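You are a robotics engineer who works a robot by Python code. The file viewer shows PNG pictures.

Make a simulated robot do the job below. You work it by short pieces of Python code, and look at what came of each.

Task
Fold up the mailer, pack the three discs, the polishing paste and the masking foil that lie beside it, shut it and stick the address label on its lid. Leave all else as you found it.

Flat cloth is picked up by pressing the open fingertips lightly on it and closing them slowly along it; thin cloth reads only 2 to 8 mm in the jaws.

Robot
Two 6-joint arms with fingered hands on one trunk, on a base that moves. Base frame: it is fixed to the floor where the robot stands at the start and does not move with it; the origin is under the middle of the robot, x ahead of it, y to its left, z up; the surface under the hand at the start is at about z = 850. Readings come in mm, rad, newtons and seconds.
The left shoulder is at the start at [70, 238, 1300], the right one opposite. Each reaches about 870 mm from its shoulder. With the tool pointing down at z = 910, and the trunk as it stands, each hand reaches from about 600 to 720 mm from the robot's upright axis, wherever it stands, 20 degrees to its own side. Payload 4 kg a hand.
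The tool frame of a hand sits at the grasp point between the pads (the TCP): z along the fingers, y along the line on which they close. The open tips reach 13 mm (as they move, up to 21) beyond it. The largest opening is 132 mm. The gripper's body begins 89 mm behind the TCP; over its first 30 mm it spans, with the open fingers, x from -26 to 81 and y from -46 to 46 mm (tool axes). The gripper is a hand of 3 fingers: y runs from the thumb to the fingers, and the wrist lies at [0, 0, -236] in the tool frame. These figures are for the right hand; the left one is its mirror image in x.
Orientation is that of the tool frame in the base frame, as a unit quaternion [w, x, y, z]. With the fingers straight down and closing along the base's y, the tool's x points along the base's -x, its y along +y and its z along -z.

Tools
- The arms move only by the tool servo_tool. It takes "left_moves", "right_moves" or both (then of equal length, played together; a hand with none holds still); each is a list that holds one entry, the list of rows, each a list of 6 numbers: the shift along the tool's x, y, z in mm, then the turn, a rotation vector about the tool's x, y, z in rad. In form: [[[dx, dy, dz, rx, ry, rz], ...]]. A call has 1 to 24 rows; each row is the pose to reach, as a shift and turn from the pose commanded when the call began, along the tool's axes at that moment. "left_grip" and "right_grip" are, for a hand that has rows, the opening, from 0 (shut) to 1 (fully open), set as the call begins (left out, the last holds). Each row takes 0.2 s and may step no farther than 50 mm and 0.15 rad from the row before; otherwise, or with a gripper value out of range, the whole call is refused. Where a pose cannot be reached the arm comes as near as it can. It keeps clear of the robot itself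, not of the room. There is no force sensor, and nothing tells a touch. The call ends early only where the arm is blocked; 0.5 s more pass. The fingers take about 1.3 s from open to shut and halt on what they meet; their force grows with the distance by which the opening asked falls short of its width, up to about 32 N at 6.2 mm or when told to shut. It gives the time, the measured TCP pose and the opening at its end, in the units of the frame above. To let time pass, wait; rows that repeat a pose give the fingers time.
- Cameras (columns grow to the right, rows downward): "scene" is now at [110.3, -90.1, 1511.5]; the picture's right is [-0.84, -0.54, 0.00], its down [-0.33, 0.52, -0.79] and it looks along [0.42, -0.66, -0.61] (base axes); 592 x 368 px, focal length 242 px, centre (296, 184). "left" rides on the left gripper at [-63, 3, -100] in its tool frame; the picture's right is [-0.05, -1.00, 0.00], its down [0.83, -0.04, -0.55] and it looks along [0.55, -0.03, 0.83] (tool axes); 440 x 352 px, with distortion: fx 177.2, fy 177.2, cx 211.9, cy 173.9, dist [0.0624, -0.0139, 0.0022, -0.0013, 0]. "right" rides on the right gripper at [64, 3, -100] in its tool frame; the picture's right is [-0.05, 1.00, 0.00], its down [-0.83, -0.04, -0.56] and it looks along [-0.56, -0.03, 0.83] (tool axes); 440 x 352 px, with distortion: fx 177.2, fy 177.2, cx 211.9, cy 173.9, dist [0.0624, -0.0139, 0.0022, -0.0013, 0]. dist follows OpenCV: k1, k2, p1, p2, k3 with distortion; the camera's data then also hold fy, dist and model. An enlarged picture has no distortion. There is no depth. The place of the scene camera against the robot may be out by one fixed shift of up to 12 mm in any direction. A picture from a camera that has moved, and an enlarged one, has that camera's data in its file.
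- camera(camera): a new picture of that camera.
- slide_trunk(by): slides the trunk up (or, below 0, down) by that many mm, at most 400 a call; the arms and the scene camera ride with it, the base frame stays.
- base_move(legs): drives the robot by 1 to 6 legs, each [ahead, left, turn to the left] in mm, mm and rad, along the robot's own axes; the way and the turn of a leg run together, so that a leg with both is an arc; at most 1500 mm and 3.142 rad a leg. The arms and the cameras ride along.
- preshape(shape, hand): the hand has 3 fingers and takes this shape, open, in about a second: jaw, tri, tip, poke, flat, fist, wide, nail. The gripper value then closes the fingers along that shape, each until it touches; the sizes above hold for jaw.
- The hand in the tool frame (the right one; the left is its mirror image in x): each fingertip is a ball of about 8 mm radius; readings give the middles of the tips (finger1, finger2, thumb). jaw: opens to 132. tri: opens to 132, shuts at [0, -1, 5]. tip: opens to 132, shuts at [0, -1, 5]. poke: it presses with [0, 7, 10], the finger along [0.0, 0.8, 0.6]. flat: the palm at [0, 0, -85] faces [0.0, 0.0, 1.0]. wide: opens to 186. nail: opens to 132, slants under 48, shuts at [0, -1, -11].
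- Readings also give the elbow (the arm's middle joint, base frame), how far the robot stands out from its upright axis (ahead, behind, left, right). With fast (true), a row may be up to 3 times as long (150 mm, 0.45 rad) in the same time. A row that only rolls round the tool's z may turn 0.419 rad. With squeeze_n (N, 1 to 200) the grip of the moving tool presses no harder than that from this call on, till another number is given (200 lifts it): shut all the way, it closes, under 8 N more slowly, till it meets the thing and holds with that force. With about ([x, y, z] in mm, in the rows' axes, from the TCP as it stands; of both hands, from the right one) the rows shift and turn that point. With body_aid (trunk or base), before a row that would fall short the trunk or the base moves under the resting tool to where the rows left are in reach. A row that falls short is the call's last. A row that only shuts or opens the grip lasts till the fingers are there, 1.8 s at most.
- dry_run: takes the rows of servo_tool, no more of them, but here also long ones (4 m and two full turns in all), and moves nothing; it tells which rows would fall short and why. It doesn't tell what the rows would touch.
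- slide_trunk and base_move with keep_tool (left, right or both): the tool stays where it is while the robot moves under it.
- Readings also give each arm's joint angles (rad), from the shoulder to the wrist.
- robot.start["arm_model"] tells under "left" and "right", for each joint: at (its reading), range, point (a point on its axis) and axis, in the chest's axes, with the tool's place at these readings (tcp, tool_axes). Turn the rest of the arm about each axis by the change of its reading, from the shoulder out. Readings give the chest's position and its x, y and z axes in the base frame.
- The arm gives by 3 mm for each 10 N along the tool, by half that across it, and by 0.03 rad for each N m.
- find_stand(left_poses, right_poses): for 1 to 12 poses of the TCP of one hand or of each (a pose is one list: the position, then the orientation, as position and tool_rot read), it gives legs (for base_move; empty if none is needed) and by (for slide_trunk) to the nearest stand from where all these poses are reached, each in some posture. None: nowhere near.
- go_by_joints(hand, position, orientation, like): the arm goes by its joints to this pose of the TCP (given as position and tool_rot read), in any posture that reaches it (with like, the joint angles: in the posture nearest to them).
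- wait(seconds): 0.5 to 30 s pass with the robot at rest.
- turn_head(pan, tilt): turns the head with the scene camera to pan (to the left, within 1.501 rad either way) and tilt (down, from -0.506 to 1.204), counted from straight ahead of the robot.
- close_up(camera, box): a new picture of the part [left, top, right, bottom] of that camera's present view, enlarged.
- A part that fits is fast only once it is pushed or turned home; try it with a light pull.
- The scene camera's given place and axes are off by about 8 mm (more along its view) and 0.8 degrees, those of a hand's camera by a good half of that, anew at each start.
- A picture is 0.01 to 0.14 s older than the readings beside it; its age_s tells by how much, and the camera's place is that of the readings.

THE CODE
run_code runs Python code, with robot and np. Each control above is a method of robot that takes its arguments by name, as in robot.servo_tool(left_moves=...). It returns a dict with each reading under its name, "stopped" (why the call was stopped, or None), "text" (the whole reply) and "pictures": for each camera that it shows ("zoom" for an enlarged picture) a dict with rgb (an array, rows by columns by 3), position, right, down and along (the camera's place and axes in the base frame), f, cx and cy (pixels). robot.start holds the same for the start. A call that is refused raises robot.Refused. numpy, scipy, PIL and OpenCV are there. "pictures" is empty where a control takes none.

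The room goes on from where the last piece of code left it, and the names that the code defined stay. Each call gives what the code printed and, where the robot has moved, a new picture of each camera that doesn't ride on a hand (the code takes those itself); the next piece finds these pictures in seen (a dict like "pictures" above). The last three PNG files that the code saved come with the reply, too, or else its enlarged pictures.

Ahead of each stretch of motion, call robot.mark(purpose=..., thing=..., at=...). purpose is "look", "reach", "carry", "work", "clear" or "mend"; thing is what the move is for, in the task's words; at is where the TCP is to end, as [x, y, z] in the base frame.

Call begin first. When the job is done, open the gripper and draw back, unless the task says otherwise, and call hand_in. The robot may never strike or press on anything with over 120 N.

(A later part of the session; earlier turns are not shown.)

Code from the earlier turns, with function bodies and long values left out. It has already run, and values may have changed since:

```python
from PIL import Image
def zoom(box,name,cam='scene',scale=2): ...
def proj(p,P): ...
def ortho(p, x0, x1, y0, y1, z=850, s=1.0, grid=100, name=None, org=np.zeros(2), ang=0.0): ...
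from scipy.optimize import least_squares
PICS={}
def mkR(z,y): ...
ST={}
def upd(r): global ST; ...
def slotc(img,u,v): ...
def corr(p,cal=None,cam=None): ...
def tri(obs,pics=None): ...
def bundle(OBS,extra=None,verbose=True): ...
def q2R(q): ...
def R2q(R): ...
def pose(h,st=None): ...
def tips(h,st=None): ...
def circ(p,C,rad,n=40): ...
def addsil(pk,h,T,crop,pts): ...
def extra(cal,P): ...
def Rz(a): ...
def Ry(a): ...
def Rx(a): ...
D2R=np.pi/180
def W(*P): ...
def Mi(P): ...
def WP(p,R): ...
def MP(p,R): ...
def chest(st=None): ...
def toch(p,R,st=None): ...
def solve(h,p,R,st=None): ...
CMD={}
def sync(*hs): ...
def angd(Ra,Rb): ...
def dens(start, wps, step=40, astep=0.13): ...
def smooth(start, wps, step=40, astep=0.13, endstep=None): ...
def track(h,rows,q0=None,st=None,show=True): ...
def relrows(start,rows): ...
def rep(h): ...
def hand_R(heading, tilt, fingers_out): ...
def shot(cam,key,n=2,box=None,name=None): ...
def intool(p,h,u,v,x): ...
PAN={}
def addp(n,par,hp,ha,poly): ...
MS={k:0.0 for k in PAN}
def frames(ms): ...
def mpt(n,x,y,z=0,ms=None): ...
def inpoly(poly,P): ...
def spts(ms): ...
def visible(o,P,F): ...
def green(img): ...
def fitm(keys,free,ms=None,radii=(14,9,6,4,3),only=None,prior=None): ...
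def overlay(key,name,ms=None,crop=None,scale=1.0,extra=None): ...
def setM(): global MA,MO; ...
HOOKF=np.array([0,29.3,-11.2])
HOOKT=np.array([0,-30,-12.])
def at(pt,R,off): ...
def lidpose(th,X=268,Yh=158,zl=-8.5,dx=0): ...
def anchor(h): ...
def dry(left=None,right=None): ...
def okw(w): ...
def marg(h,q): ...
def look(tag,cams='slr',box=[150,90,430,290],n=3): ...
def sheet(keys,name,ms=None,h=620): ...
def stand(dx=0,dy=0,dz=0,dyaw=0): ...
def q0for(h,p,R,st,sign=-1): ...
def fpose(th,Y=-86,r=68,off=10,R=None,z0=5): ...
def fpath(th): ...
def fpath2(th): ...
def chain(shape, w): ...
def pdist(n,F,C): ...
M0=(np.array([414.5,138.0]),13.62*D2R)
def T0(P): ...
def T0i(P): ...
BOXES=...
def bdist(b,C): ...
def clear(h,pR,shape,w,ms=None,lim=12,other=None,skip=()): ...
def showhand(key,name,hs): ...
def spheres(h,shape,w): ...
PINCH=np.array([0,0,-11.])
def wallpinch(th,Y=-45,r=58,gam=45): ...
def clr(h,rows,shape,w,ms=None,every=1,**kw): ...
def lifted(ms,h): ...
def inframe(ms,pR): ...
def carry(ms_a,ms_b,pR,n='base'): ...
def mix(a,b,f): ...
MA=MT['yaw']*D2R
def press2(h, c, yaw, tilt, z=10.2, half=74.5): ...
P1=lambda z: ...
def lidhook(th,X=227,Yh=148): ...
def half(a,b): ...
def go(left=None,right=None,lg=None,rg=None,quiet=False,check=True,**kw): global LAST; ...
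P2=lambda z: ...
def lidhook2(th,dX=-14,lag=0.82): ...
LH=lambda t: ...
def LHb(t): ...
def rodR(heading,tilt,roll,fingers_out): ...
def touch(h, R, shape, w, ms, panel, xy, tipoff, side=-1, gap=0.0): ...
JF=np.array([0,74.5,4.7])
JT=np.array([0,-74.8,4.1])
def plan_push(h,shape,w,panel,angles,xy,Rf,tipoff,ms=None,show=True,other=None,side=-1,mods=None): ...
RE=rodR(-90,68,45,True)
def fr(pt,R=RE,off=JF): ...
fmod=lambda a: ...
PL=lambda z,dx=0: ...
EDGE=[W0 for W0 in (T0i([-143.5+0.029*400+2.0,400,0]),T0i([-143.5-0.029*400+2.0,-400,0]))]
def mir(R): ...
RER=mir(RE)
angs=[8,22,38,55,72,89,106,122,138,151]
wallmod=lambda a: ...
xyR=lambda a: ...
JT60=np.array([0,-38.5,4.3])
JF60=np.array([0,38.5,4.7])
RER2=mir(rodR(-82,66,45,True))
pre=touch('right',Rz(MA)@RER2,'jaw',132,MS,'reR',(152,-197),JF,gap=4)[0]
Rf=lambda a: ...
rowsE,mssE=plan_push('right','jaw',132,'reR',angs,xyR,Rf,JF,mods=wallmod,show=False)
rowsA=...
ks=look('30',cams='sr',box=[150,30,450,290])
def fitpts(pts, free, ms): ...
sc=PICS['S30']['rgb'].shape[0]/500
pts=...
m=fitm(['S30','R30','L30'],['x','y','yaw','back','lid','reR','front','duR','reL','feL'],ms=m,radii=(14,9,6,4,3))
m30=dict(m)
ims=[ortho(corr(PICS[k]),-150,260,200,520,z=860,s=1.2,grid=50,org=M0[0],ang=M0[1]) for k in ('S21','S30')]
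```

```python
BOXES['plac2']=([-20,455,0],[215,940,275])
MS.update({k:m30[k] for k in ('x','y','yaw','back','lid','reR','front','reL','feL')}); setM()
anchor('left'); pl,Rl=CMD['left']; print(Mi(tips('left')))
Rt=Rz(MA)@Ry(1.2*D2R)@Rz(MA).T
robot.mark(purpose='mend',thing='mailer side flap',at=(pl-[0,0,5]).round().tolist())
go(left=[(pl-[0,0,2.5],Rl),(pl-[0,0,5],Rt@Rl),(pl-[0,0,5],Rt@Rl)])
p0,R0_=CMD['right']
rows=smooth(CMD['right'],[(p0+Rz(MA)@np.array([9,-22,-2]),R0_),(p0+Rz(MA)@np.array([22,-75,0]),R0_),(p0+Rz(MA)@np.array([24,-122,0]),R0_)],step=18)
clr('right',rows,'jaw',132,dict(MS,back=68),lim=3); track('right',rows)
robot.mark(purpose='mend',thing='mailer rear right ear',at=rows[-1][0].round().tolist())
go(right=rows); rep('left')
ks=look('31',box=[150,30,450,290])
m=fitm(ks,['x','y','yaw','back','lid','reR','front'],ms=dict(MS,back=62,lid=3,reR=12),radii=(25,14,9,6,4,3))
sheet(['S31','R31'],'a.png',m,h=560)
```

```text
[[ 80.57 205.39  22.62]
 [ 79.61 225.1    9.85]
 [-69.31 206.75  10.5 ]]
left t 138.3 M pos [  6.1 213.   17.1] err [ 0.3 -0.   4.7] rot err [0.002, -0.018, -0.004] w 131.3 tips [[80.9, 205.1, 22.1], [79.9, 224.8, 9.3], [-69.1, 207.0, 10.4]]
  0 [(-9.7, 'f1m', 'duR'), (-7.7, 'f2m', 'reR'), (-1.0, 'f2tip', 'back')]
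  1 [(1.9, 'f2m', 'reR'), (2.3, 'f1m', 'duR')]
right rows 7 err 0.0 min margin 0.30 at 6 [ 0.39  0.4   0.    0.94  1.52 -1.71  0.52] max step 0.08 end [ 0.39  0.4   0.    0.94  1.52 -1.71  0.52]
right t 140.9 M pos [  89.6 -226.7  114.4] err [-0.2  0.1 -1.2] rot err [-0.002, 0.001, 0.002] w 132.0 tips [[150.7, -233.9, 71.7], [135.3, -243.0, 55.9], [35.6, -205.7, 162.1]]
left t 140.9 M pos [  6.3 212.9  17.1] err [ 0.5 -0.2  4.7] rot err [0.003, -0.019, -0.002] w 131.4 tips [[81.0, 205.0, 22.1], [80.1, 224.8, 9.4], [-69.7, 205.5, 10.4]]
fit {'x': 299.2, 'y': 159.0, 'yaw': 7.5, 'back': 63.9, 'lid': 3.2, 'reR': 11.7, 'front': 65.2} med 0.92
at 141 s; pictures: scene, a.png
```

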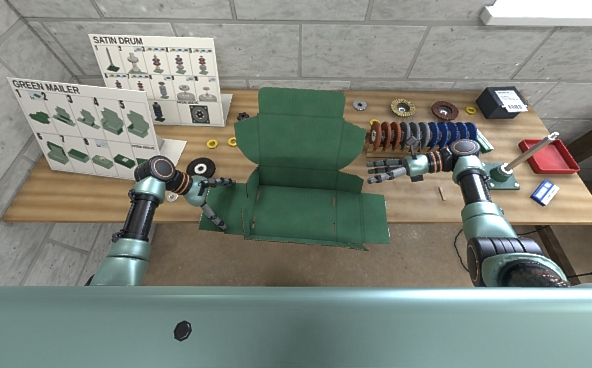

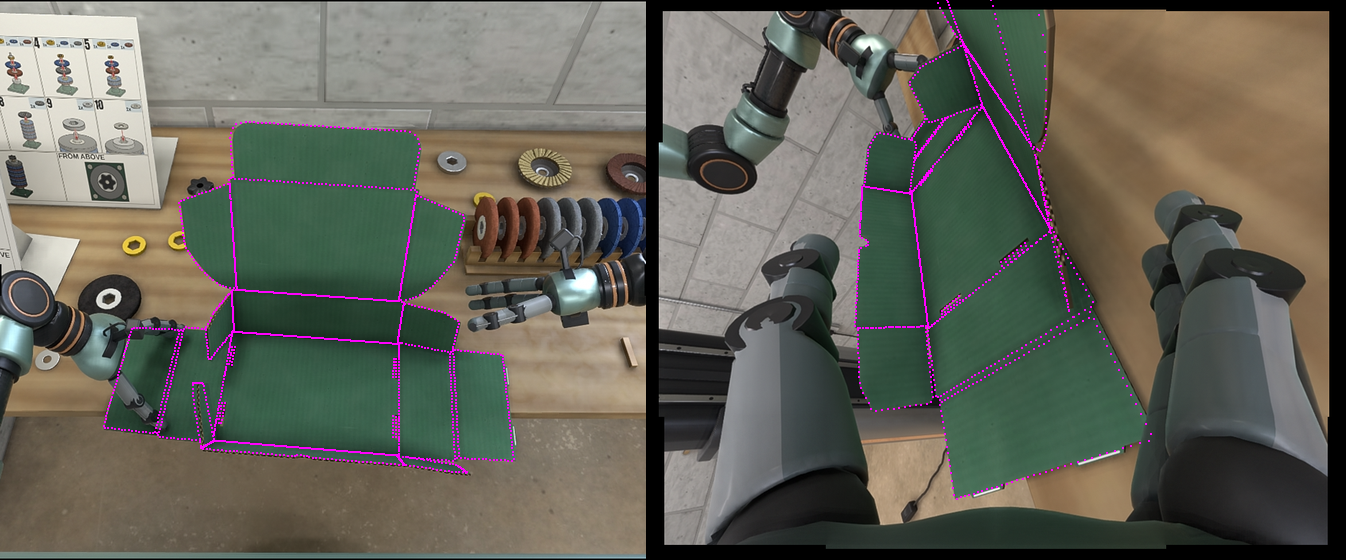

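```python
MS.update({k:m[k] for k in ('x','y','yaw','back','lid','reR','front')}); setM()
MT=dict(MS); c_=T0i([-90,8,0]); MT.update(x=c_[0],y=c_[1],yaw=12.4)
fs=(0.1,0.28,0.5,0.72,0.9,1.0)
rL=[carry(MS,mix(MS,MT,f),CMD['left']) for f in fs]; track('left',rL)
p0,R0_=CMD['right']; rR=dens(CMD['right'],[(p0+Rz(MA)@np.array([22,-45,8]),R0_)],step=10)
for f,pR in zip(fs,rR): print(clear('right',pR,'jaw',132,mix(MS,MT,f),lim=12),end=' ')
robot.mark(purpose='mend',thing='mailer',at=rL[-1][0].round().tolist())
go(left=rL,right=rR)
ks=look('32',box=[150,30,450,290])
m=fitm(ks,['x','y','yaw','back','lid','reR','front'],ms=MT,radii=(25,14,9,6,4,3)); print(MT['x'],MT['y'])
sheet(['S32','R32'],'a.png',m,h=500)
```

```text
left rows 6 err 0.0 min margin 0.33 at 5 [ 0.06  0.19  0.    1.51  0.77 -1.51  0.05] max step 0.04 end [ 0.06  0.19  0.    1.51  0.77 -1.51  0.05]
[] [] [] [] [] [] left t 143.3 M pos [  6.  178.1  16.6] err [-0.3  2.1  4.2] rot err [0.003, -0.008, -0.002] w 131.3 tips [[81.2, 178.0, 20.8], [80.9, 197.3, 7.8], [-68.9, 163.0, 10.7]]
right t 143.3 M pos [ 117.6 -271.3  120.8] err [ 1.1 -2.  -2.8] rot err [-0.002, 0.001, 0.002] w 132.0 tips [[178.8, -277.5, 78.1], [163.5, -286.9, 62.3], [63.2, -251.2, 168.5]]
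fit {'x': 329.5, 'y': 124.0, 'yaw': 13.8, 'back': 63.4, 'lid': 2.1, 'reR': 12.1, 'front': 65.1} med 0.55
325.1470514671981 124.58170694557427
at 143 s; pictures: scene, a.png
```

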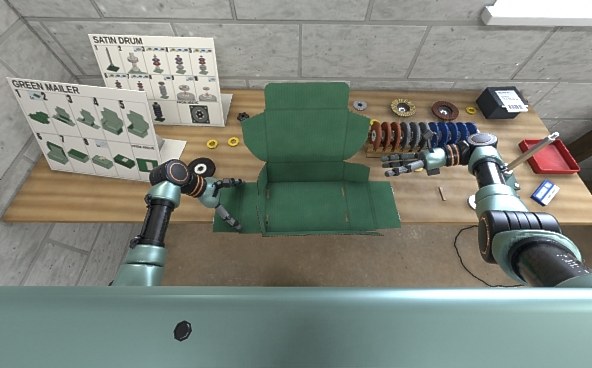

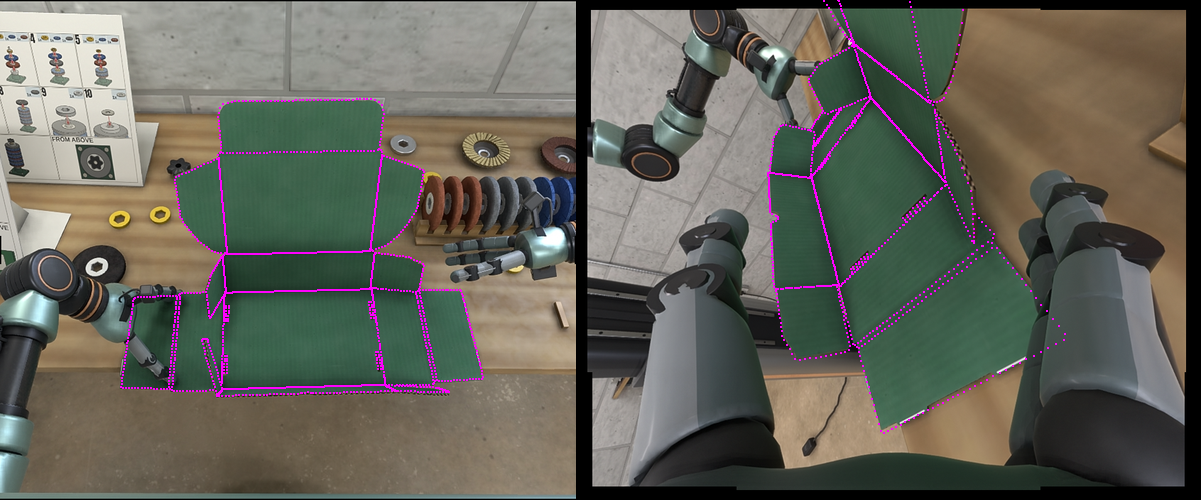

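```python
MS.update({k:m[k] for k in ('x','y','yaw','back','lid','reR','front')}); setM(); print(Mi(tips('left')))
MT=dict(MS); c_=T0i([-91,6,0]); MT.update(x=c_[0],y=c_[1],yaw=11.7)
fs=(0.3,0.65,1.0); rL=[carry(MS,mix(MS,MT,f),CMD['left']) for f in fs]
RER2=mir(rodR(-84,66,45,True))
pre=touch('right',Rz(MA)@RER2,'jaw',132,MT,'reR',(134,-200),JF,gap=7)[0]; print(Mi(pre[0]+pre[1]@JF),clear('right',pre,'jaw',132,MT,lim=15))
rowsA=smooth(CMD['right'],[(pre[0]+Rz(MA)@np.array([10,-35,8]),pre[1]),pre],step=16,astep=0.11)
clr('right',rowsA,'jaw',132,MT,lim=7); track('right',rowsA)
robot.mark(purpose='reach',thing='mailer rear right ear',at=rowsA[-1][0].round().tolist())
go(left=rL,right=rowsA)
ks=look('33',box=[150,30,450,290])
m=fitm(ks,['x','y','yaw','back','lid','reR','front'],ms=MT,radii=(14,9,6,4,3))
MS.update({k:m[k] for k in ('x','y','yaw','back','lid','reR','front')}); setM()
e=Mi(np.array(EDGE)); print('edge at Y=+-285',np.interp([-285,285],e[::-1,1],e[::-1,0]),Mi(ST['chest position']),Mi(tips('left')))
angs=[20,34,48,62,77,92,107,122,137,151]
wallmod=lambda a:{'back':MS['back']+4*np.cos(a*D2R)*(1 if a<90 else 1.8)}
Rf=lambda a:mir(rodR(-84-6*min(1,a/55),66+2*min(1,a/55),45,True))
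rowsE,mssE=plan_push('right','jaw',132,'reR',angs,(131,-197),Rf,JF,mods=wallmod); track('right',rowsE)
sheet(['S33','R33'],'a.png',m,h=500)
```

```text
[[ 79.28 209.18  20.85]
 [ 81.11 228.34   7.85]
 [-71.56 210.89  10.67]]
[ 107.74 -208.9    35.64] [(7.0, 'f2d', 'reR')]
right rows 5 err 0.0 min margin 0.27 at 0 [ 0.54  0.44  0.    0.67  1.48 -1.74  0.39] max step 0.08 end [ 0.38  0.37  0.    0.9   1.48 -1.62  0.49]
left t 145.6 M pos [  6.6 216.3  16.7] err [-0.9  1.5  4.3] rot err [0.001, -0.014, 0.012] w 131.6 tips [[81.1, 206.1, 21.4], [81.4, 225.8, 8.0], [-69.6, 211.4, 10.4]]
right t 145.6 M pos [  56.6 -187.    85. ] err [-0.5 -0.6 -0.7] rot err [0.003, 0.003, 0.003] w 132.0 tips [[115.7, -205.1, 42.5], [98.9, -212.1, 27.0], [6.9, -156.3, 132.0]]
fit {'x': 325.0, 'y': 123.7, 'yaw': 12.3, 'back': 62.9, 'lid': 2.9, 'reR': 11.7, 'front': 65.2} med 0.52
edge at Y=+-285 [-52.47 -49.36] [-442.03   35.52  551.1 ] [[ 79.91 207.51  21.36]
 [ 79.72 227.21   7.99]
 [-70.88 208.72  10.36]]
    20 f2d 17 [100.0, -199.0, 42.0] []
    34 f2tip 12 [82.0, -192.0, 50.0] []
    48 f2tip 10 [69.0, -183.0, 56.0] []
    62 f1tip 10 [59.0, -171.0, 62.0] []
    77 f1tip 11 [53.0, -157.0, 66.0] []
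    92 f1tip 13 [50.0, -142.0, 69.0] []
   107 f1tip 13 [51.0, -125.0, 70.0] []
   122 f1tip 14 [57.0, -108.0, 69.0] []
   137 f1tip 14 [65.0, -92.0, 66.0] []
   151 f1tip 13 [76.0, -80.0, 60.0] []
right rows 10 err 0.0 min margin 0.33 at 9 [ 0.18  0.19  0.    1.32  1.37 -1.6   0.71] max step 0.11 end [ 0.18  0.19  0.    1.32  1.37 -1.6   0.71]
at 146 s; pictures: scene, a.png
```

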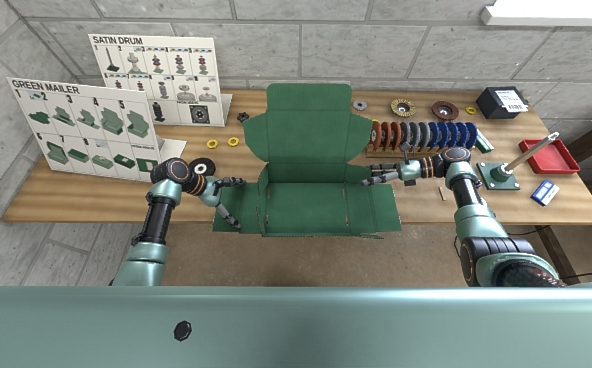

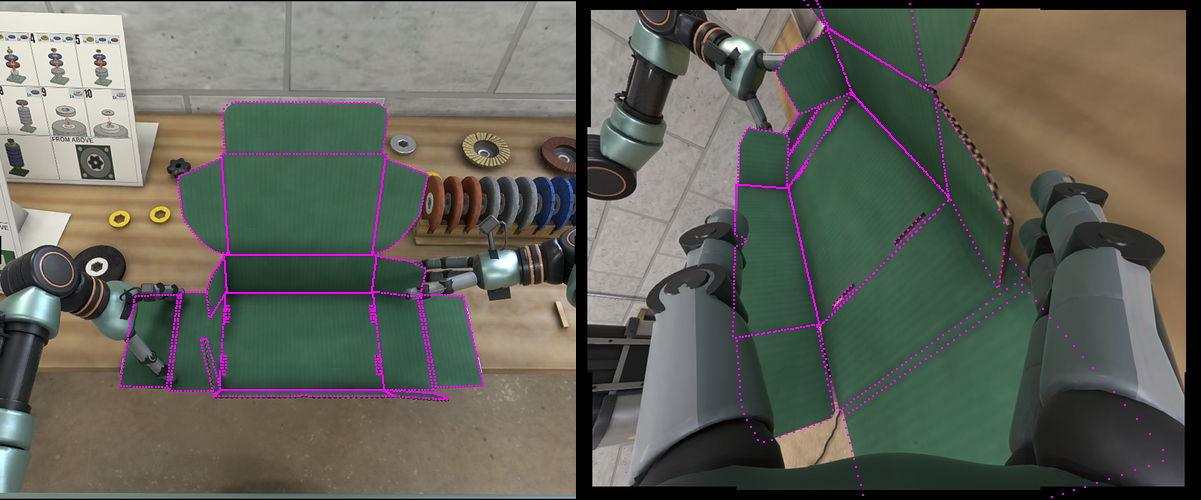

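```python
import inspect, time
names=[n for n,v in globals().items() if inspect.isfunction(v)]
print(names)
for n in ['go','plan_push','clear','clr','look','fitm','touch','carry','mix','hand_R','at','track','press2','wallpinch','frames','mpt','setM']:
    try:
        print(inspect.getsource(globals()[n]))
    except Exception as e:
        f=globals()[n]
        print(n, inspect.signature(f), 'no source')
print(MS)
```

```text
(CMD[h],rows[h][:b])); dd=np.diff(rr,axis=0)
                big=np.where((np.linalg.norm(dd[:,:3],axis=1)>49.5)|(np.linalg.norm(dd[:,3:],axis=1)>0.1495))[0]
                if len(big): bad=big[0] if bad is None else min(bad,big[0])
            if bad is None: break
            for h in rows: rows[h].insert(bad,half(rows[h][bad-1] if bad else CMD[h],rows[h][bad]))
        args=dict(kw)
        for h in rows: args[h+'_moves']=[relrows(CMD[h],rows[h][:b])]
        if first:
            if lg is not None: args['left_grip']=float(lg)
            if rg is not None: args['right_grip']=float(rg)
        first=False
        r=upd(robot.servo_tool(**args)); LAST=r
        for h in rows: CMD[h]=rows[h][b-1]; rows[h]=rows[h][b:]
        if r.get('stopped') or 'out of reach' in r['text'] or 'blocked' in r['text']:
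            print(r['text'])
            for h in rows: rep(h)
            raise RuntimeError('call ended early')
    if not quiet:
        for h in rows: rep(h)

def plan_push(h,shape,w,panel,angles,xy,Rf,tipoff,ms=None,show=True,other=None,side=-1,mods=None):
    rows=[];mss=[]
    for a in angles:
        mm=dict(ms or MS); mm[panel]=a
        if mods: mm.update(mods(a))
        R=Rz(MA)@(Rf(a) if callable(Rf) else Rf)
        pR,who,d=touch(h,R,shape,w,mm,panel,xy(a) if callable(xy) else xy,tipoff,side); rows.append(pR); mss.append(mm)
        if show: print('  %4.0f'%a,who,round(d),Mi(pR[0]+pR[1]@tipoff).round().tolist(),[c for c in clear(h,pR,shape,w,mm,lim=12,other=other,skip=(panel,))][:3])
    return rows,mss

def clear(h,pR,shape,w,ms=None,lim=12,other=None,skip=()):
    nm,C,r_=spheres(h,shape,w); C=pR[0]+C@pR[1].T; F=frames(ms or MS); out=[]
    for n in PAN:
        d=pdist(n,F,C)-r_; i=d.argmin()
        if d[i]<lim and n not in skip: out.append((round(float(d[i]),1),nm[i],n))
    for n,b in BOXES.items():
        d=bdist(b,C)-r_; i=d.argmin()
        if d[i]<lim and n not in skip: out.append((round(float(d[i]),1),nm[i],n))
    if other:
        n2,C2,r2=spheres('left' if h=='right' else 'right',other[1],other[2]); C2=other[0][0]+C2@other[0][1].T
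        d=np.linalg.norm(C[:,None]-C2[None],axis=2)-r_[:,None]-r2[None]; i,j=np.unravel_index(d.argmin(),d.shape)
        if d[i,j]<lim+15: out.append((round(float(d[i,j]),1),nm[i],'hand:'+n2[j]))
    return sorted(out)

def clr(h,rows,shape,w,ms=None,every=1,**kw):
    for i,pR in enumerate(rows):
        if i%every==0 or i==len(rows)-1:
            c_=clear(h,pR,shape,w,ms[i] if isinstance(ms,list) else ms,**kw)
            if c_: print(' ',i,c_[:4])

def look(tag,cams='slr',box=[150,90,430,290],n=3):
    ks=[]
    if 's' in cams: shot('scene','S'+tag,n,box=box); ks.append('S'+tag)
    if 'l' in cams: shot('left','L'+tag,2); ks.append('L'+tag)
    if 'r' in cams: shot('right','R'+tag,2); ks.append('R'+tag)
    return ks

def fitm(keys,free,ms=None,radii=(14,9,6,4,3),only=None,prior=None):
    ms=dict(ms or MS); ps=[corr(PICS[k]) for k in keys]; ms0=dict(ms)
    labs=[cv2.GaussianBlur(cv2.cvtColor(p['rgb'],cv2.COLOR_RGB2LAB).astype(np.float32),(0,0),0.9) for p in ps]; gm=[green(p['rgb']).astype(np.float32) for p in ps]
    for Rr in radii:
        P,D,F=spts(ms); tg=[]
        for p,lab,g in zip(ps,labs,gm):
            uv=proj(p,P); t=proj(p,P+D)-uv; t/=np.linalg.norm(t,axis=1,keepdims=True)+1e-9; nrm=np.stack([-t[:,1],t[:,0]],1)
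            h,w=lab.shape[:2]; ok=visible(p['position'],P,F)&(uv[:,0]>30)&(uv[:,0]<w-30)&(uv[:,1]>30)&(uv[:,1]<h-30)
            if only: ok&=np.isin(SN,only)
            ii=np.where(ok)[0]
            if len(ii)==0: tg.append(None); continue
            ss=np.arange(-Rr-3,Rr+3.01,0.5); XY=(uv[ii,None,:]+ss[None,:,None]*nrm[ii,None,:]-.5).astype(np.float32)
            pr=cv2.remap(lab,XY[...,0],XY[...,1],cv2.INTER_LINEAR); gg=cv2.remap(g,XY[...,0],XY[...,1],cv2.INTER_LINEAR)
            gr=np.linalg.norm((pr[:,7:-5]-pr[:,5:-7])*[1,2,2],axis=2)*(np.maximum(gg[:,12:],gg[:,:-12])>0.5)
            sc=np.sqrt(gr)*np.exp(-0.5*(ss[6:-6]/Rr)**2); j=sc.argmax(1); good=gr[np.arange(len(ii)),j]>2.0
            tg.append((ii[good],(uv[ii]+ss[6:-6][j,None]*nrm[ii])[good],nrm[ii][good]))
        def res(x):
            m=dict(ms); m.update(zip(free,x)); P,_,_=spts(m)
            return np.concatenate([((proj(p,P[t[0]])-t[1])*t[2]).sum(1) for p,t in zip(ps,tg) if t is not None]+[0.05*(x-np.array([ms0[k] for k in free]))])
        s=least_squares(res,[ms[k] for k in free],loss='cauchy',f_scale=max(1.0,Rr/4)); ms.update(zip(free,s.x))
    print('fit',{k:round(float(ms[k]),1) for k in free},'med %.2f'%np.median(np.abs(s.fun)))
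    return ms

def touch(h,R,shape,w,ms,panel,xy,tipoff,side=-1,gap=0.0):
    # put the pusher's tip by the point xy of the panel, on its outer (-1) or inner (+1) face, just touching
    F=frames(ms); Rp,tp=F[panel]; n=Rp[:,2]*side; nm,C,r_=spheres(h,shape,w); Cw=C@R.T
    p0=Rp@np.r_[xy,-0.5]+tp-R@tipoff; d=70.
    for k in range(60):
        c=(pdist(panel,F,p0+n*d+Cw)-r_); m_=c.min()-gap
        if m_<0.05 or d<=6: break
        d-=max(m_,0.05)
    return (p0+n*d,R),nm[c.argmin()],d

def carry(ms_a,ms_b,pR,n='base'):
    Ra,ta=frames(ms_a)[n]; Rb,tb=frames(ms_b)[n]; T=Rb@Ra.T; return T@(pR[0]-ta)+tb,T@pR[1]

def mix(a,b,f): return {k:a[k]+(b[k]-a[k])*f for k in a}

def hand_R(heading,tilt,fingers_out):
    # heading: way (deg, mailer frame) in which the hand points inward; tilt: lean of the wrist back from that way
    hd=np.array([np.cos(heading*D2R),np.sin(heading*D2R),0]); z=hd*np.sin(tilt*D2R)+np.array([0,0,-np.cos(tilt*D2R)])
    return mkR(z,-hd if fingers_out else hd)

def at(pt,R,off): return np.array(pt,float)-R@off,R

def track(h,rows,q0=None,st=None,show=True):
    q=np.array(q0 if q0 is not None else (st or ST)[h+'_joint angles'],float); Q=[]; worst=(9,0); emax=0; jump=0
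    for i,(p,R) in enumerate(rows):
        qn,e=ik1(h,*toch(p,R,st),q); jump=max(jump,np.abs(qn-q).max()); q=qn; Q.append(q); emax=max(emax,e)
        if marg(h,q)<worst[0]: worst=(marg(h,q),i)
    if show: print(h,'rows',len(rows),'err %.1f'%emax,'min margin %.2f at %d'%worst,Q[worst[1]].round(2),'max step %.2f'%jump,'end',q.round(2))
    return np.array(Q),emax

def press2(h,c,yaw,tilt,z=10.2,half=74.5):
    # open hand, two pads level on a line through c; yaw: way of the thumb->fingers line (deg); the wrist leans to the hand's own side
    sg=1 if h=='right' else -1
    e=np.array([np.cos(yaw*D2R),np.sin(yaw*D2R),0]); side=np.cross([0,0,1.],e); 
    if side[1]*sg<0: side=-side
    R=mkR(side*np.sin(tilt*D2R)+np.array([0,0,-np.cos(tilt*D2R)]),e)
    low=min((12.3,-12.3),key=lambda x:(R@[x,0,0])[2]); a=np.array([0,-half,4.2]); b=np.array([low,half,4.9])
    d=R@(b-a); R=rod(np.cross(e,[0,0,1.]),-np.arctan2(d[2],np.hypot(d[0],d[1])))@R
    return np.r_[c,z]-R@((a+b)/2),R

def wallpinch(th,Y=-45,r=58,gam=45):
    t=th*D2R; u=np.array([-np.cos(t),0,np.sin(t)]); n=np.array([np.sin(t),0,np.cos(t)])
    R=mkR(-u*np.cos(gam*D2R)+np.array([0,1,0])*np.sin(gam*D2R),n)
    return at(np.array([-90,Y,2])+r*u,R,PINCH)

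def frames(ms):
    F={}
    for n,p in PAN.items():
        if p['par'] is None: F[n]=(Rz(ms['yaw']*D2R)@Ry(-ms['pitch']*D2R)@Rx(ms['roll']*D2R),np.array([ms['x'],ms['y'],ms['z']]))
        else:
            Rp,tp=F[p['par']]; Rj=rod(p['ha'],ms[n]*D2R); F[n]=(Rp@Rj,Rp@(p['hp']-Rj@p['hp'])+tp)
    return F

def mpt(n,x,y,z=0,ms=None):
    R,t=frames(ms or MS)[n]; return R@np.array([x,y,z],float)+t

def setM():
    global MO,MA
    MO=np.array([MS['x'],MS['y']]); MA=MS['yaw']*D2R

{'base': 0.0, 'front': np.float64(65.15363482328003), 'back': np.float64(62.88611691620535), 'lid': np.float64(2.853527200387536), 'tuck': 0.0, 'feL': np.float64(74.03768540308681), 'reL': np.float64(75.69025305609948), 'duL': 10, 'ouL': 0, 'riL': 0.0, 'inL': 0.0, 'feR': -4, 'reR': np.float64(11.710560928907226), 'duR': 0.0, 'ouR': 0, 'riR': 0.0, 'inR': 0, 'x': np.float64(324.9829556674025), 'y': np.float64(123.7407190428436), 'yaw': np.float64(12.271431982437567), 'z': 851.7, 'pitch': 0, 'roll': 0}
at 146 s; pictures: none, as the robot has not moved
```

```python
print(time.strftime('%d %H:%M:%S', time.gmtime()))
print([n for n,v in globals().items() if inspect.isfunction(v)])
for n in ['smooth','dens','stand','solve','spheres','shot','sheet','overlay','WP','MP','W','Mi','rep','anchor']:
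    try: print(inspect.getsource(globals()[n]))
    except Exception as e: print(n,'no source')
for pR,m in zip(rowsE,mssE): print(round(m['reR']), MP(pR)[0].round() if True else '', )
print(RE, RER, JF, JT, HOOKF, HOOKT, PINCH, JT60, JF60)
```

```text
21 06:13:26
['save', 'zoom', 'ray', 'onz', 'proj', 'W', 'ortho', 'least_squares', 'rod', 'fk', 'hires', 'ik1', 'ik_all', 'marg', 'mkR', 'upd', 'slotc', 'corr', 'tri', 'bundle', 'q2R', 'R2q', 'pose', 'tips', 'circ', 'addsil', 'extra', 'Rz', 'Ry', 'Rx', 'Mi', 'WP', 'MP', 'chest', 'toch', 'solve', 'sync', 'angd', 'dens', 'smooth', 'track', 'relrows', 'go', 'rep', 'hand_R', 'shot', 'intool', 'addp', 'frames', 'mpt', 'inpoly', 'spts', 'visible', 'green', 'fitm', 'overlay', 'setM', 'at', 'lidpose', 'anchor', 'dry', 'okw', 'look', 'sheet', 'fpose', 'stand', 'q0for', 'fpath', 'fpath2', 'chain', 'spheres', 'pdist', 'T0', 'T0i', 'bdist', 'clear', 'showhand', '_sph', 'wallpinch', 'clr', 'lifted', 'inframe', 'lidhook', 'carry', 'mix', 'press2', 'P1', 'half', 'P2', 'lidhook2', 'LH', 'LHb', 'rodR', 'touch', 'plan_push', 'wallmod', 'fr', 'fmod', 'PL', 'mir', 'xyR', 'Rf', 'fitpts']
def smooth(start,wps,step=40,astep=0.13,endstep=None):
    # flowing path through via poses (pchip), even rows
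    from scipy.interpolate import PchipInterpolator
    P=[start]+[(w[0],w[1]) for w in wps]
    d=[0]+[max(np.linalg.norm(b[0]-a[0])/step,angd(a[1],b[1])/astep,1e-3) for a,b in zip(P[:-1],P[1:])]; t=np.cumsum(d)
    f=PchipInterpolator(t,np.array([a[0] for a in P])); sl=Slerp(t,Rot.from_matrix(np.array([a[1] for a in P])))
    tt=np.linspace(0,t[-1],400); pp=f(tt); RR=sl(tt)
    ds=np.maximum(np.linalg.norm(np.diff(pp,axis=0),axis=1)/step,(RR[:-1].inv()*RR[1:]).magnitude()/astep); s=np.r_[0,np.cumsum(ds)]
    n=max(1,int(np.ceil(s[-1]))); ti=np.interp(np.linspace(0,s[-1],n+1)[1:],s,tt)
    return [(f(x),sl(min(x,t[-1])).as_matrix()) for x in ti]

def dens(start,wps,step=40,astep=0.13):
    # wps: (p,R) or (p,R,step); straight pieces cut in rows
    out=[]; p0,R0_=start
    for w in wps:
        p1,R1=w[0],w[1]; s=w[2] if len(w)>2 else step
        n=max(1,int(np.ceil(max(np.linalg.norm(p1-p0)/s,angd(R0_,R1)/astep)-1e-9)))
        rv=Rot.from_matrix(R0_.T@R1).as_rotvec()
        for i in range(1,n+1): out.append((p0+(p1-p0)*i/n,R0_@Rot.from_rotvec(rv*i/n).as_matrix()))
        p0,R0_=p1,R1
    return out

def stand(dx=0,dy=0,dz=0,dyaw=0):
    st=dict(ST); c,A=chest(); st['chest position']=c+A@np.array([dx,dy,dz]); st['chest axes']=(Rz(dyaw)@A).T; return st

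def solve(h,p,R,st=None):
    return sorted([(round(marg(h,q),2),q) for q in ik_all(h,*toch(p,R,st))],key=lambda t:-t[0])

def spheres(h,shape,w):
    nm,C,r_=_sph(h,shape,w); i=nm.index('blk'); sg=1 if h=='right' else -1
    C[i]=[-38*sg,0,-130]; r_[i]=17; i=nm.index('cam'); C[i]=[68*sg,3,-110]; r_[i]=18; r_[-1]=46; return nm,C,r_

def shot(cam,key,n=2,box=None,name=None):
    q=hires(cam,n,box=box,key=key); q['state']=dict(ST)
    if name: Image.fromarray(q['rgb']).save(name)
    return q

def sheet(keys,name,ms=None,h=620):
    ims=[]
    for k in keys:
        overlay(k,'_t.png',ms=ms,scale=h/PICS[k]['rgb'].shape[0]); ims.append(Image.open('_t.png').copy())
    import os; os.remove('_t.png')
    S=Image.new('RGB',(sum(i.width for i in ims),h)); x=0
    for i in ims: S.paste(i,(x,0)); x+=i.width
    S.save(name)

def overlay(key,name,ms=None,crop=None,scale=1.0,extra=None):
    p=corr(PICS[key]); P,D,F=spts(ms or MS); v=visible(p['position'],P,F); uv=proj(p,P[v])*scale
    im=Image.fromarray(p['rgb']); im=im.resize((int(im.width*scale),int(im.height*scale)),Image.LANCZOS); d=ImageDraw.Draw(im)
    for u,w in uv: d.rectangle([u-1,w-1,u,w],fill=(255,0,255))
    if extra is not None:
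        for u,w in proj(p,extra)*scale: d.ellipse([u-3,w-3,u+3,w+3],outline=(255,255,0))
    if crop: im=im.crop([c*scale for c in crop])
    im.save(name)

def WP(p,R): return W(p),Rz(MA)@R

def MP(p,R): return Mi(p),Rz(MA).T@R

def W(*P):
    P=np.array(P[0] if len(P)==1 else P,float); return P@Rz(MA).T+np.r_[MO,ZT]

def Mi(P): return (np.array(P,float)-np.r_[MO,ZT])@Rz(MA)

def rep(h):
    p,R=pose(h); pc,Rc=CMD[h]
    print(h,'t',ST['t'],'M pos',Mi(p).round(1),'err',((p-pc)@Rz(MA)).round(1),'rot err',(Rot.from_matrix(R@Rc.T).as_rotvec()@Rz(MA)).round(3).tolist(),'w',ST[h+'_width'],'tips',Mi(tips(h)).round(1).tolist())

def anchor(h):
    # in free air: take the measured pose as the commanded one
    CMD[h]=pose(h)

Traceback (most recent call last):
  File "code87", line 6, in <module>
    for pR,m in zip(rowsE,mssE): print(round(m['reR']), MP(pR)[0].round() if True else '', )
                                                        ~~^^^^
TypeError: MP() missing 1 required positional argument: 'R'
at 146 s; pictures: none, as the robot has not moved
```

```python
ks=look('c0'); print(ks); sheet(ks)
```

```text
['Sc0', 'Lc0', 'Rc0']
Traceback (most recent call last):
  File "code88", line 1, in <module>
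    ks=look('c0'); print(ks); sheet(ks)
                              ~~~~~^^^^
TypeError: sheet() missing 1 required positional argument: 'name'
at 146 s; pictures: 1146_zoom.png, 1147_zoom.png, 1148_zoom.png
```

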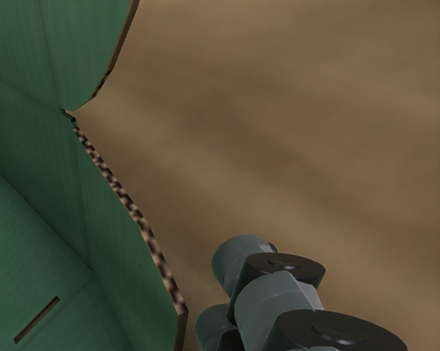

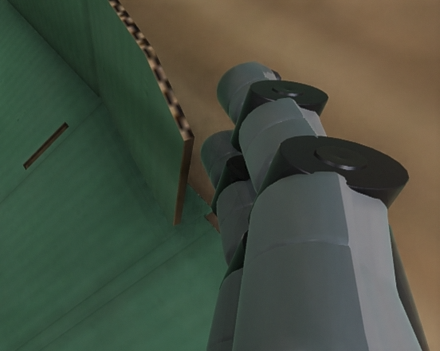

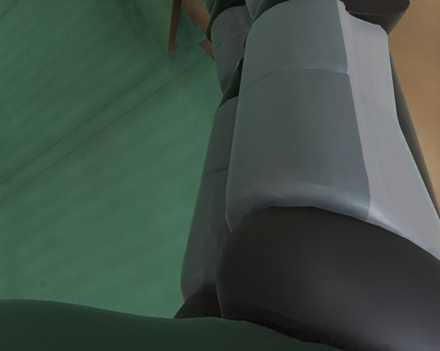

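```python
sheet(ks,'a.png')
for pR,m in zip(rowsE,mssE): print(round(m['reR']), round(m['back']), Mi(pR[0]).round(), Mi(pR[0]+pR[1]@JF).round())
print(RE.round(2), RER.round(2), JF, JT, HOOKF, HOOKT, PINCH, JT60, JF60)
rep('left');rep('right')
```

```text
20 67 [  49. -179.   92.] [ 100. -199.   42.]
34 66 [  30. -174.  100.] [  82. -192.   50.]
48 66 [  16. -167.  107.] [  69. -183.   56.]
62 65 [   7. -156.  112.] [  59. -171.   62.]
77 64 [   0. -142.  116.] [  53. -157.   66.]
92 63 [  -3. -126.  119.] [  50. -142.   69.]
107 61 [  -1. -110.  121.] [  51. -125.   70.]
122 59 [  4. -93. 120.] [  57. -108.   69.]
137 58 [ 13. -77. 117.] [ 65. -92.  66.]
151 57 [ 23. -65. 111.] [ 76. -80.  60.]
[[-0.71  0.71  0.  ]
 [ 0.26  0.26 -0.93]
 [-0.66 -0.66 -0.37]] [[ 0.71  0.71  0.  ]
 [ 0.26 -0.26  0.93]
 [ 0.66 -0.66 -0.37]] [ 0.  74.5  4.7] [  0.  -74.8   4.1] [  0.   29.3 -11.2] [  0. -30. -12.] [  0.   0. -11.] [  0.  -38.5   4.3] [ 0.  38.5  4.7]
left t 145.6 M pos [  5.2 215.7  16.7] err [-0.9  1.5  4.3] rot err [0.002, -0.014, 0.012] w 131.6 tips [[79.9, 207.5, 21.4], [79.7, 227.2, 8.0], [-70.9, 208.7, 10.4]]
right t 145.6 M pos [  66.2 -186.1   85. ] err [-0.5 -0.6 -0.7] rot err [0.003, 0.003, 0.003] w 132.0 tips [[125.7, -202.5, 42.5], [109.1, -210.0, 27.0], [15.6, -156.7, 132.0]]
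at 146 s; pictures: none, as the robot has not moved
```

```python
import os; print(os.getcwd(), os.listdir('.')[:20])
robot.mark(purpose='work',thing='mailer: rear right ear',at=rowsE[-1][0].round().tolist())
go(right=rowsE)
ks=look('c1'); sheet(ks,'c1.png',ms=mssE[-1])
```

```text
/workdir/runs/start0 ['za.png', 'o3.png', 'now.json', '.link', 'S3.png', '.new', 'a.png', '.mark', 'c.png', 'L1.png', 'plac.png', 'z0.png', '.shown', 's2.png', 'z3.png', 'z1.png', 's1.png', 'o1.png', 'zp.png', 'printed.txt']
right t 148.1 M pos [ 22.8 -64.9 111.3] err [-0.4 -0.3  0.5] rot err [-0.002, 0.003, 0.001] w 132.0 tips [[82.0, -75.2, 69.9], [66.0, -81.4, 52.6], [-29.9, -40.8, 159.1]]
at 148 s; pictures: scene
```

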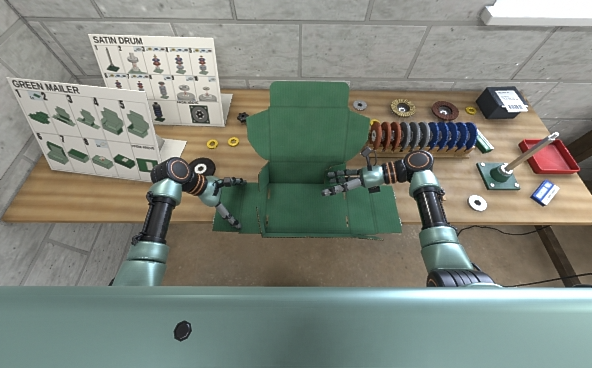

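View /workdir/runs/start0/c1.png

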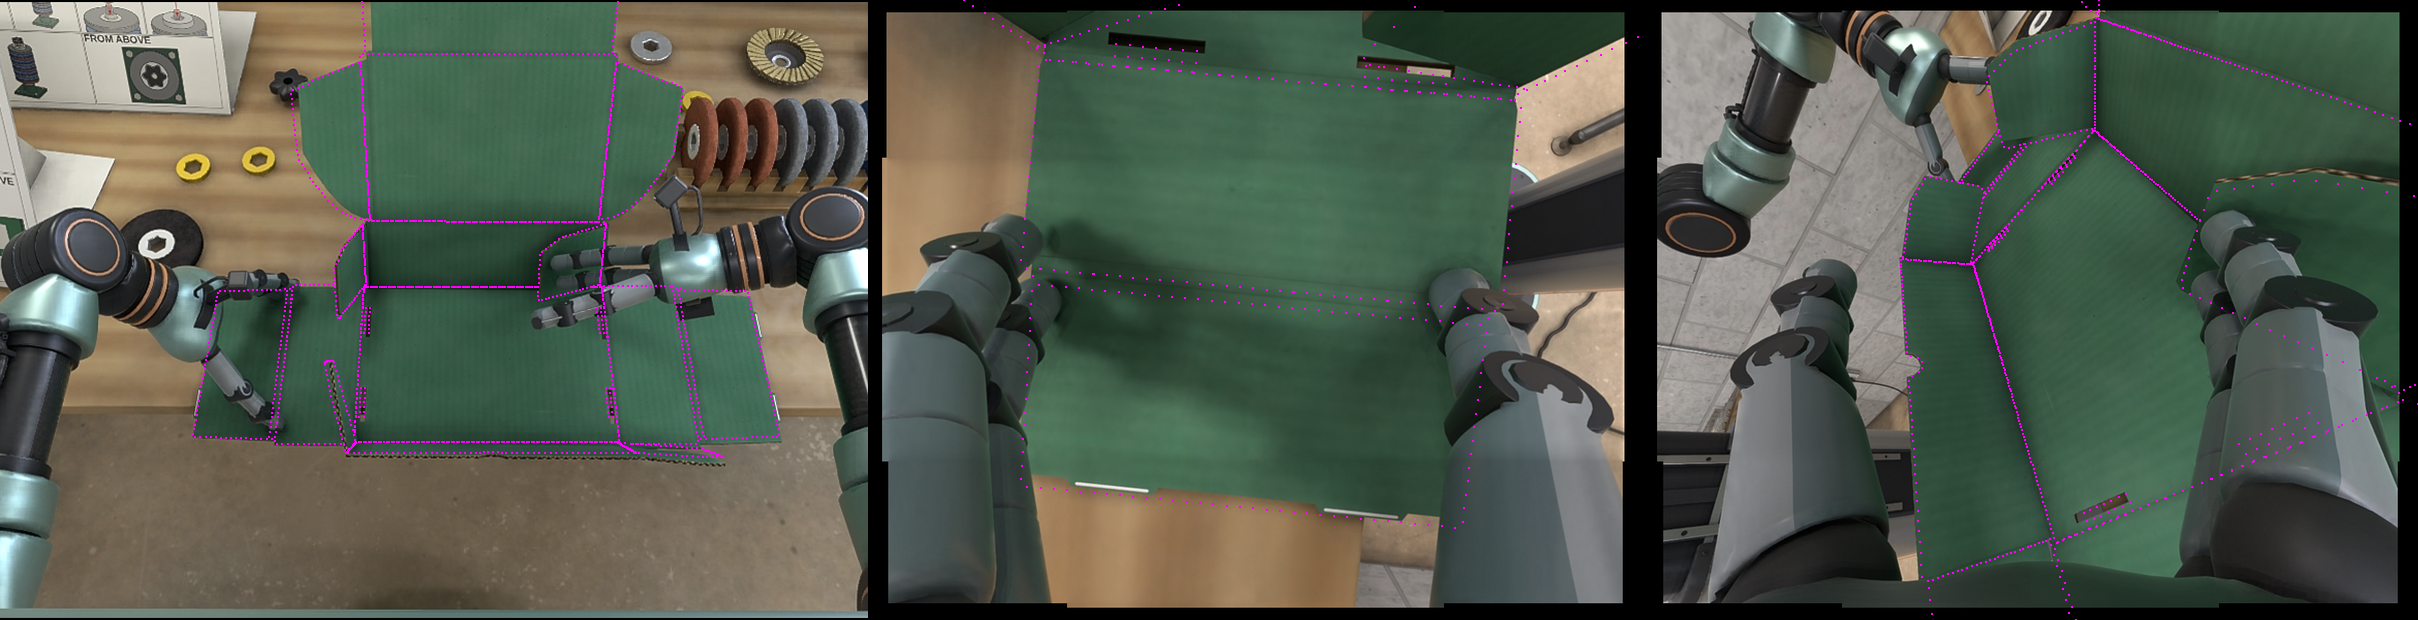

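```python
m=fitm(ks,['x','y','yaw','front','back','lid','reR','feR','feL','reL'],ms=mssE[-1],radii=(9,6,4,3))
sheet(ks,'c1.png',ms=m)
MSE=m
print({k:round(float(v),1) for k,v in m.items()})
print(PAN['feR'],PAN['reR'],PAN['inR'],PAN['ouR'],PAN['riR'],PAN['duR'],PAN['tuck'],PAN['lid'])
```

```text
fit {'x': 322.9, 'y': 123.2, 'yaw': 11.6, 'front': 64.8, 'back': 50.6, 'lid': 5.1, 'reR': 150.8, 'feR': -4.0, 'feL': 73.4, 'reL': 75.5} med 0.88
{'base': 0.0, 'front': 64.8, 'back': 50.6, 'lid': 5.1, 'tuck': 0.0, 'feL': 73.4, 'reL': 75.5, 'duL': 10.0, 'ouL': 0.0, 'riL': 0.0, 'inL': 0.0, 'feR': -4.0, 'reR': 150.8, 'duR': 0.0, 'ouR': 0.0, 'riR': 0.0, 'inR': 0.0, 'x': 322.9, 'y': 123.2, 'yaw': 11.6, 'z': 851.7, 'pitch': 0.0, 'roll': 0.0}
{'par': 'front', 'hp': array([   0., -131.,    0.]), 'ha': array([-1.,  0.,  0.]), 'poly': array([[ -93., -131.],
       [ -93., -213.],
       [ -97., -216.],
       [-150., -216.],
       [-162., -191.],
       [-166., -131.]])} {'par': 'back', 'hp': array([   0., -131.,    0.]), 'ha': array([-1.,  0.,  0.]), 'poly': array([[  93., -131.],
       [  93., -213.],
       [  97., -216.],
       [ 150., -216.],
       [ 162., -191.],
       [ 166., -131.]])} {'par': 'riR', 'hp': array([   0., -219.,    0.]), 'ha': array([-1.,  0.,  0.]), 'poly': array([[ -86.5, -219. ],
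       [  86.5, -219. ],
       [  84. , -296. ],
       [ -84. , -296. ]])} {'par': 'base', 'hp': array([   0. , -133.5,    0. ]), 'ha': array([-1.,  0.,  0.]), 'poly': array([[ -91.5, -133.5],
       [  91.5, -133.5],
       [  91.5, -213. ],
       [ -91.5, -213. ]])} {'par': 'ouR', 'hp': array([   0., -213.,    0.]), 'ha': array([-1.,  0.,  0.]), 'poly': array([[ -86.5, -213. ],
       [  86.5, -213. ],
       [  86.5, -219. ],
       [ -86.5, -219. ]])} {'par': 'lid', 'hp': array([   0., -123.,    0.]), 'ha': array([-1.,  0.,  0.]), 'poly': array([[ 171. , -123. ],
       [ 173. , -136. ],
       [ 180. , -150. ],
       [ 198. , -167. ],
       [ 220. , -180. ],
       [ 245. , -191.5],
       [ 312. , -191.5],
       [ 337. , -123. ]])} {'par': 'lid', 'hp': array([344.,   0.,   0.]), 'ha': array([ 0., -1.,  0.]), 'poly': array([[ 344., -118.],
       [ 399., -118.],
       [ 412., -113.],
       [ 417., -100.],
       [ 417.,  100.],
       [ 412.,  113.],
       [ 399.,  118.],
       [ 344.,  118.]])} {'par': 'back', 'hp': array([168.5,   0. ,   0. ]), 'ha': array([ 0., -1.,  0.]), 'poly': array([[ 168.5, -123. ],
       [ 344. , -123. ],
       [ 344. ,  123. ],
       [ 168.5,  123. ]])}
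at 148 s; pictures: none, as the robot has not moved
```

```python
MS.update(MSE); setM()
back,mb=plan_push('right','nail',132,'reR',[130,108,86],xyR,Rf,JF,mods=lambda a:{'back':52})
MS['reR']=76; MS['back']=52
fmodR=lambda a:{'front':65+6*np.cos(a*D2R)*min(1,(a+9)/25)-3*(a>120)}
rowsF,mssF=plan_push('right','jaw',132,'feR',[0,14,30,47,64,81,98,115,131,146,156],(-136,-196),RER,JF,mods=fmodR)
Q,e=track('right',back+rowsF)
print(Mi(back[-1][0]).round(), Mi(back[-1][0]+back[-1][1]@JF).round())
print((Rz(MA).T@back[-1][1]).round(2))
```

```text
130 f1tip 13 [73.0, -99.0, 75.0] []
   108 f1tip 13 [67.0, -124.0, 79.0] []
    86 f1tip 12 [69.0, -148.0, 78.0] []
     0 f1d 22 [-129.0, -196.0, 35.0] []
    14 f1tip 20 [-110.0, -199.0, 43.0] []
    30 f1tip 20 [-92.0, -198.0, 50.0] []
    47 f1tip 19 [-74.0, -190.0, 57.0] []
    64 f1tip 17 [-61.0, -175.0, 64.0] []
    81 f1tip 14 [-52.0, -156.0, 69.0] []
    98 f1tip 11 [-51.0, -133.0, 72.0] []
   115 f2tip 11 [-55.0, -114.0, 72.0] []
   131 f2tip 14 [-64.0, -100.0, 72.0] []
   146 f2tip 17 [-72.0, -87.0, 68.0] []
   156 f2tip 18 [-79.0, -79.0, 64.0] []
right rows 14 err 0.0 min margin 0.39 at 0 [ 0.15  0.25  0.    1.39  1.43 -1.6   0.75] max step 0.65 end [-0.34  0.31  0.    1.85  1.48 -1.46  0.75]
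[  16. -133.  129.] [  69. -148.   78.]
[[ 0.71  0.71  0.  ]
 [ 0.26 -0.26  0.93]
 [ 0.66 -0.66 -0.37]]
at 148 s; pictures: none, as the robot has not moved
```

```python
Rw=Rz(MA)@RER
vias=[WP(*at(p,RER,JF)) for p in [(35,-195,84),(-70,-240,76),(-135,-242,58),(-150,-218,44)]]
pathF=smooth(CMD['right'],back+vias+[rowsF[0]],step=36)
m0=dict(MS); m0['feR']=-4
print(len(pathF))
clr('right',pathF[3:],'nail',132,m0,lim=14)
for p in pathF: print(Mi(p[0]+p[1]@JF).round(),end=' ')
Q,e=track('right',pathF+rowsF[1:])
print(BOXES)
```

```text
11
  6 [(10.9, 'f1tip', 'feR')]
  7 [(-7.9, 'f1d', 'feR')]
[  71. -108.   77.] [  69. -142.   78.] [  55. -174.   81.] [  31. -198.   84.] [   2. -217.   83.] [ -31. -231.   80.] [ -64. -239.   77.] [ -98. -243.   70.] [-132. -243.   60.] [-150. -220.   45.] [-129. -196.   35.] right rows 21 err 0.0 min margin 0.39 at 2 [ 0.11  0.44  0.    1.38  1.62 -1.62  0.7 ] max step 0.14 end [-0.34  0.31  0.    1.85  1.48 -1.46  0.75]
{'table': ([-143, -930, -30], [480, 1100, 0]), 'rack': ([103, -625, 0], [213, -226, 45]), 'wheels': ([105, -625, 0], [212, -245, 118]), 'knob': ([272, 227, 0], [324, 279, 32]), 'ring1': ([160, 256, 0], [200, 296, 8]), 'black': ([-10, 325, 0], [95, 430, 16]), 'plac1': ([255, 312, 0], [440, 760, 275]), 'plac2': ([-20, 455, 0], [215, 940, 275]), 'wall': ([485, -2000, -850], [600, 2000, 900]), 'spindle': ([-5, -690, 0], [25, -660, 230])}
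at 148 s; pictures: none, as the robot has not moved
```

```python
robot.mark(purpose='reach',thing='mailer: front right ear',at=pathF[-2][0].round().tolist())
go(right=pathF[:-1])
ks=look('c2')
m=fitm(ks,['x','y','yaw','front','back','lid','reR','feR','feL','reL'],radii=(12,9,6,4,3))
sheet(ks,'c2.png',ms=m)
```

```text
right t 150.6 M pos [-202.9 -205.2   93.6] err [-0.1 -0.8 -1.8] rot err [0.003, 0.002, 0.001] w 132.0 tips [[-141.9, -216.8, 50.5], [-159.6, -221.4, 34.8], [-255.6, -181.4, 141.5]]
fit {'x': 323.9, 'y': 120.4, 'yaw': 11.8, 'front': 65.0, 'back': 50.6, 'lid': 0.8, 'reR': 75.8, 'feR': -8.0, 'feL': 71.3, 'reL': 73.6} med 0.92
at 151 s; pictures: scene
```

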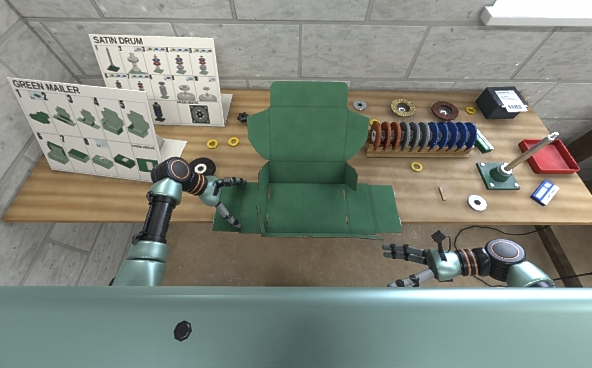

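View /workdir/runs/start0/c2.png

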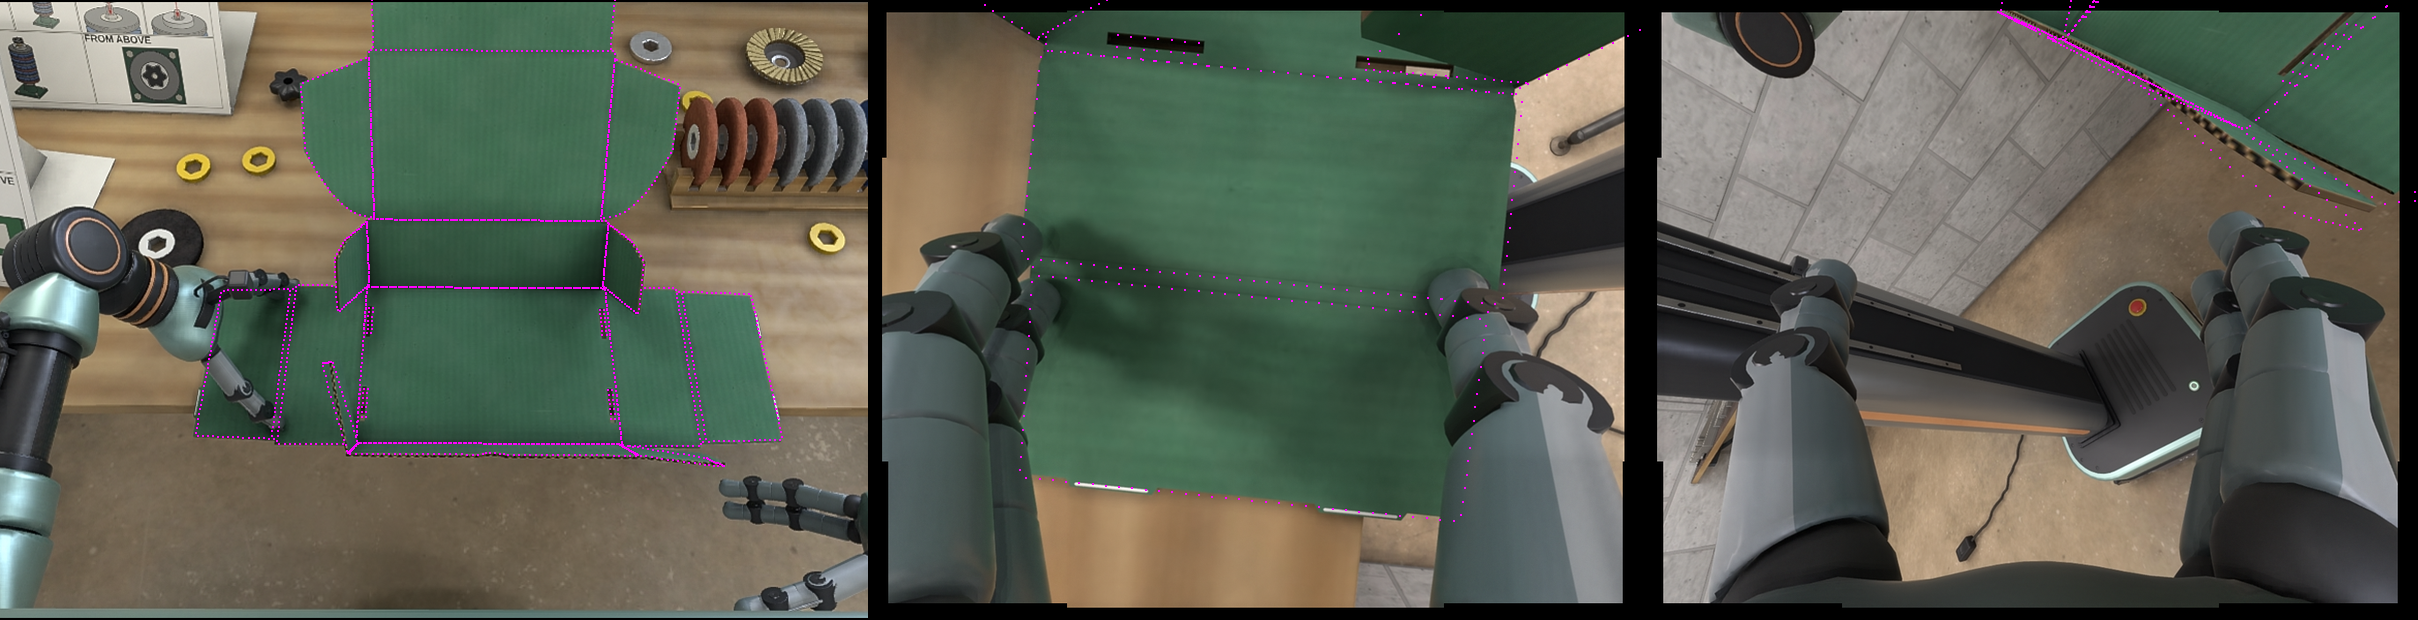

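```python
MS.update(m); MS['y']=121.8; MS['yaw']=11.7; MS['feR']=-3; MS['feL']=73; MS['reL']=75; setM()
rowsF,mssF=plan_push('right','jaw',132,'feR',[0,14,30,47,64,81,98,115,131,146,156],(-136,-196),RER,JF,mods=fmodR,show=False)
robot.mark(purpose='work',thing='mailer: front right ear',at=rowsF[-1][0].round().tolist())
go(right=rowsF)
ks=look('c3')
m=fitm(ks,['x','y','yaw','front','back','lid','reR','feR','feL','reL'],ms=mssF[-1],radii=(12,9,6,4,3))
sheet(ks,'c3.png',ms=m)
```

```text
right t 153.3 M pos [-133.2  -66.4  115.1] err [-1.6 -2.4  0.3] rot err [0.001, 0.001, -0.004] w 131.9 tips [[-72.0, -77.1, 72.0], [-88.7, -84.7, 56.8], [-185.8, -42.3, 162.8]]
fit {'x': 325.9, 'y': 120.7, 'yaw': 12.1, 'front': 62.3, 'back': 51.3, 'lid': 0.5, 'reR': 75.4, 'feR': 161.9, 'feL': 76.3, 'reL': 73.9} med 0.91
at 153 s; pictures: scene
```

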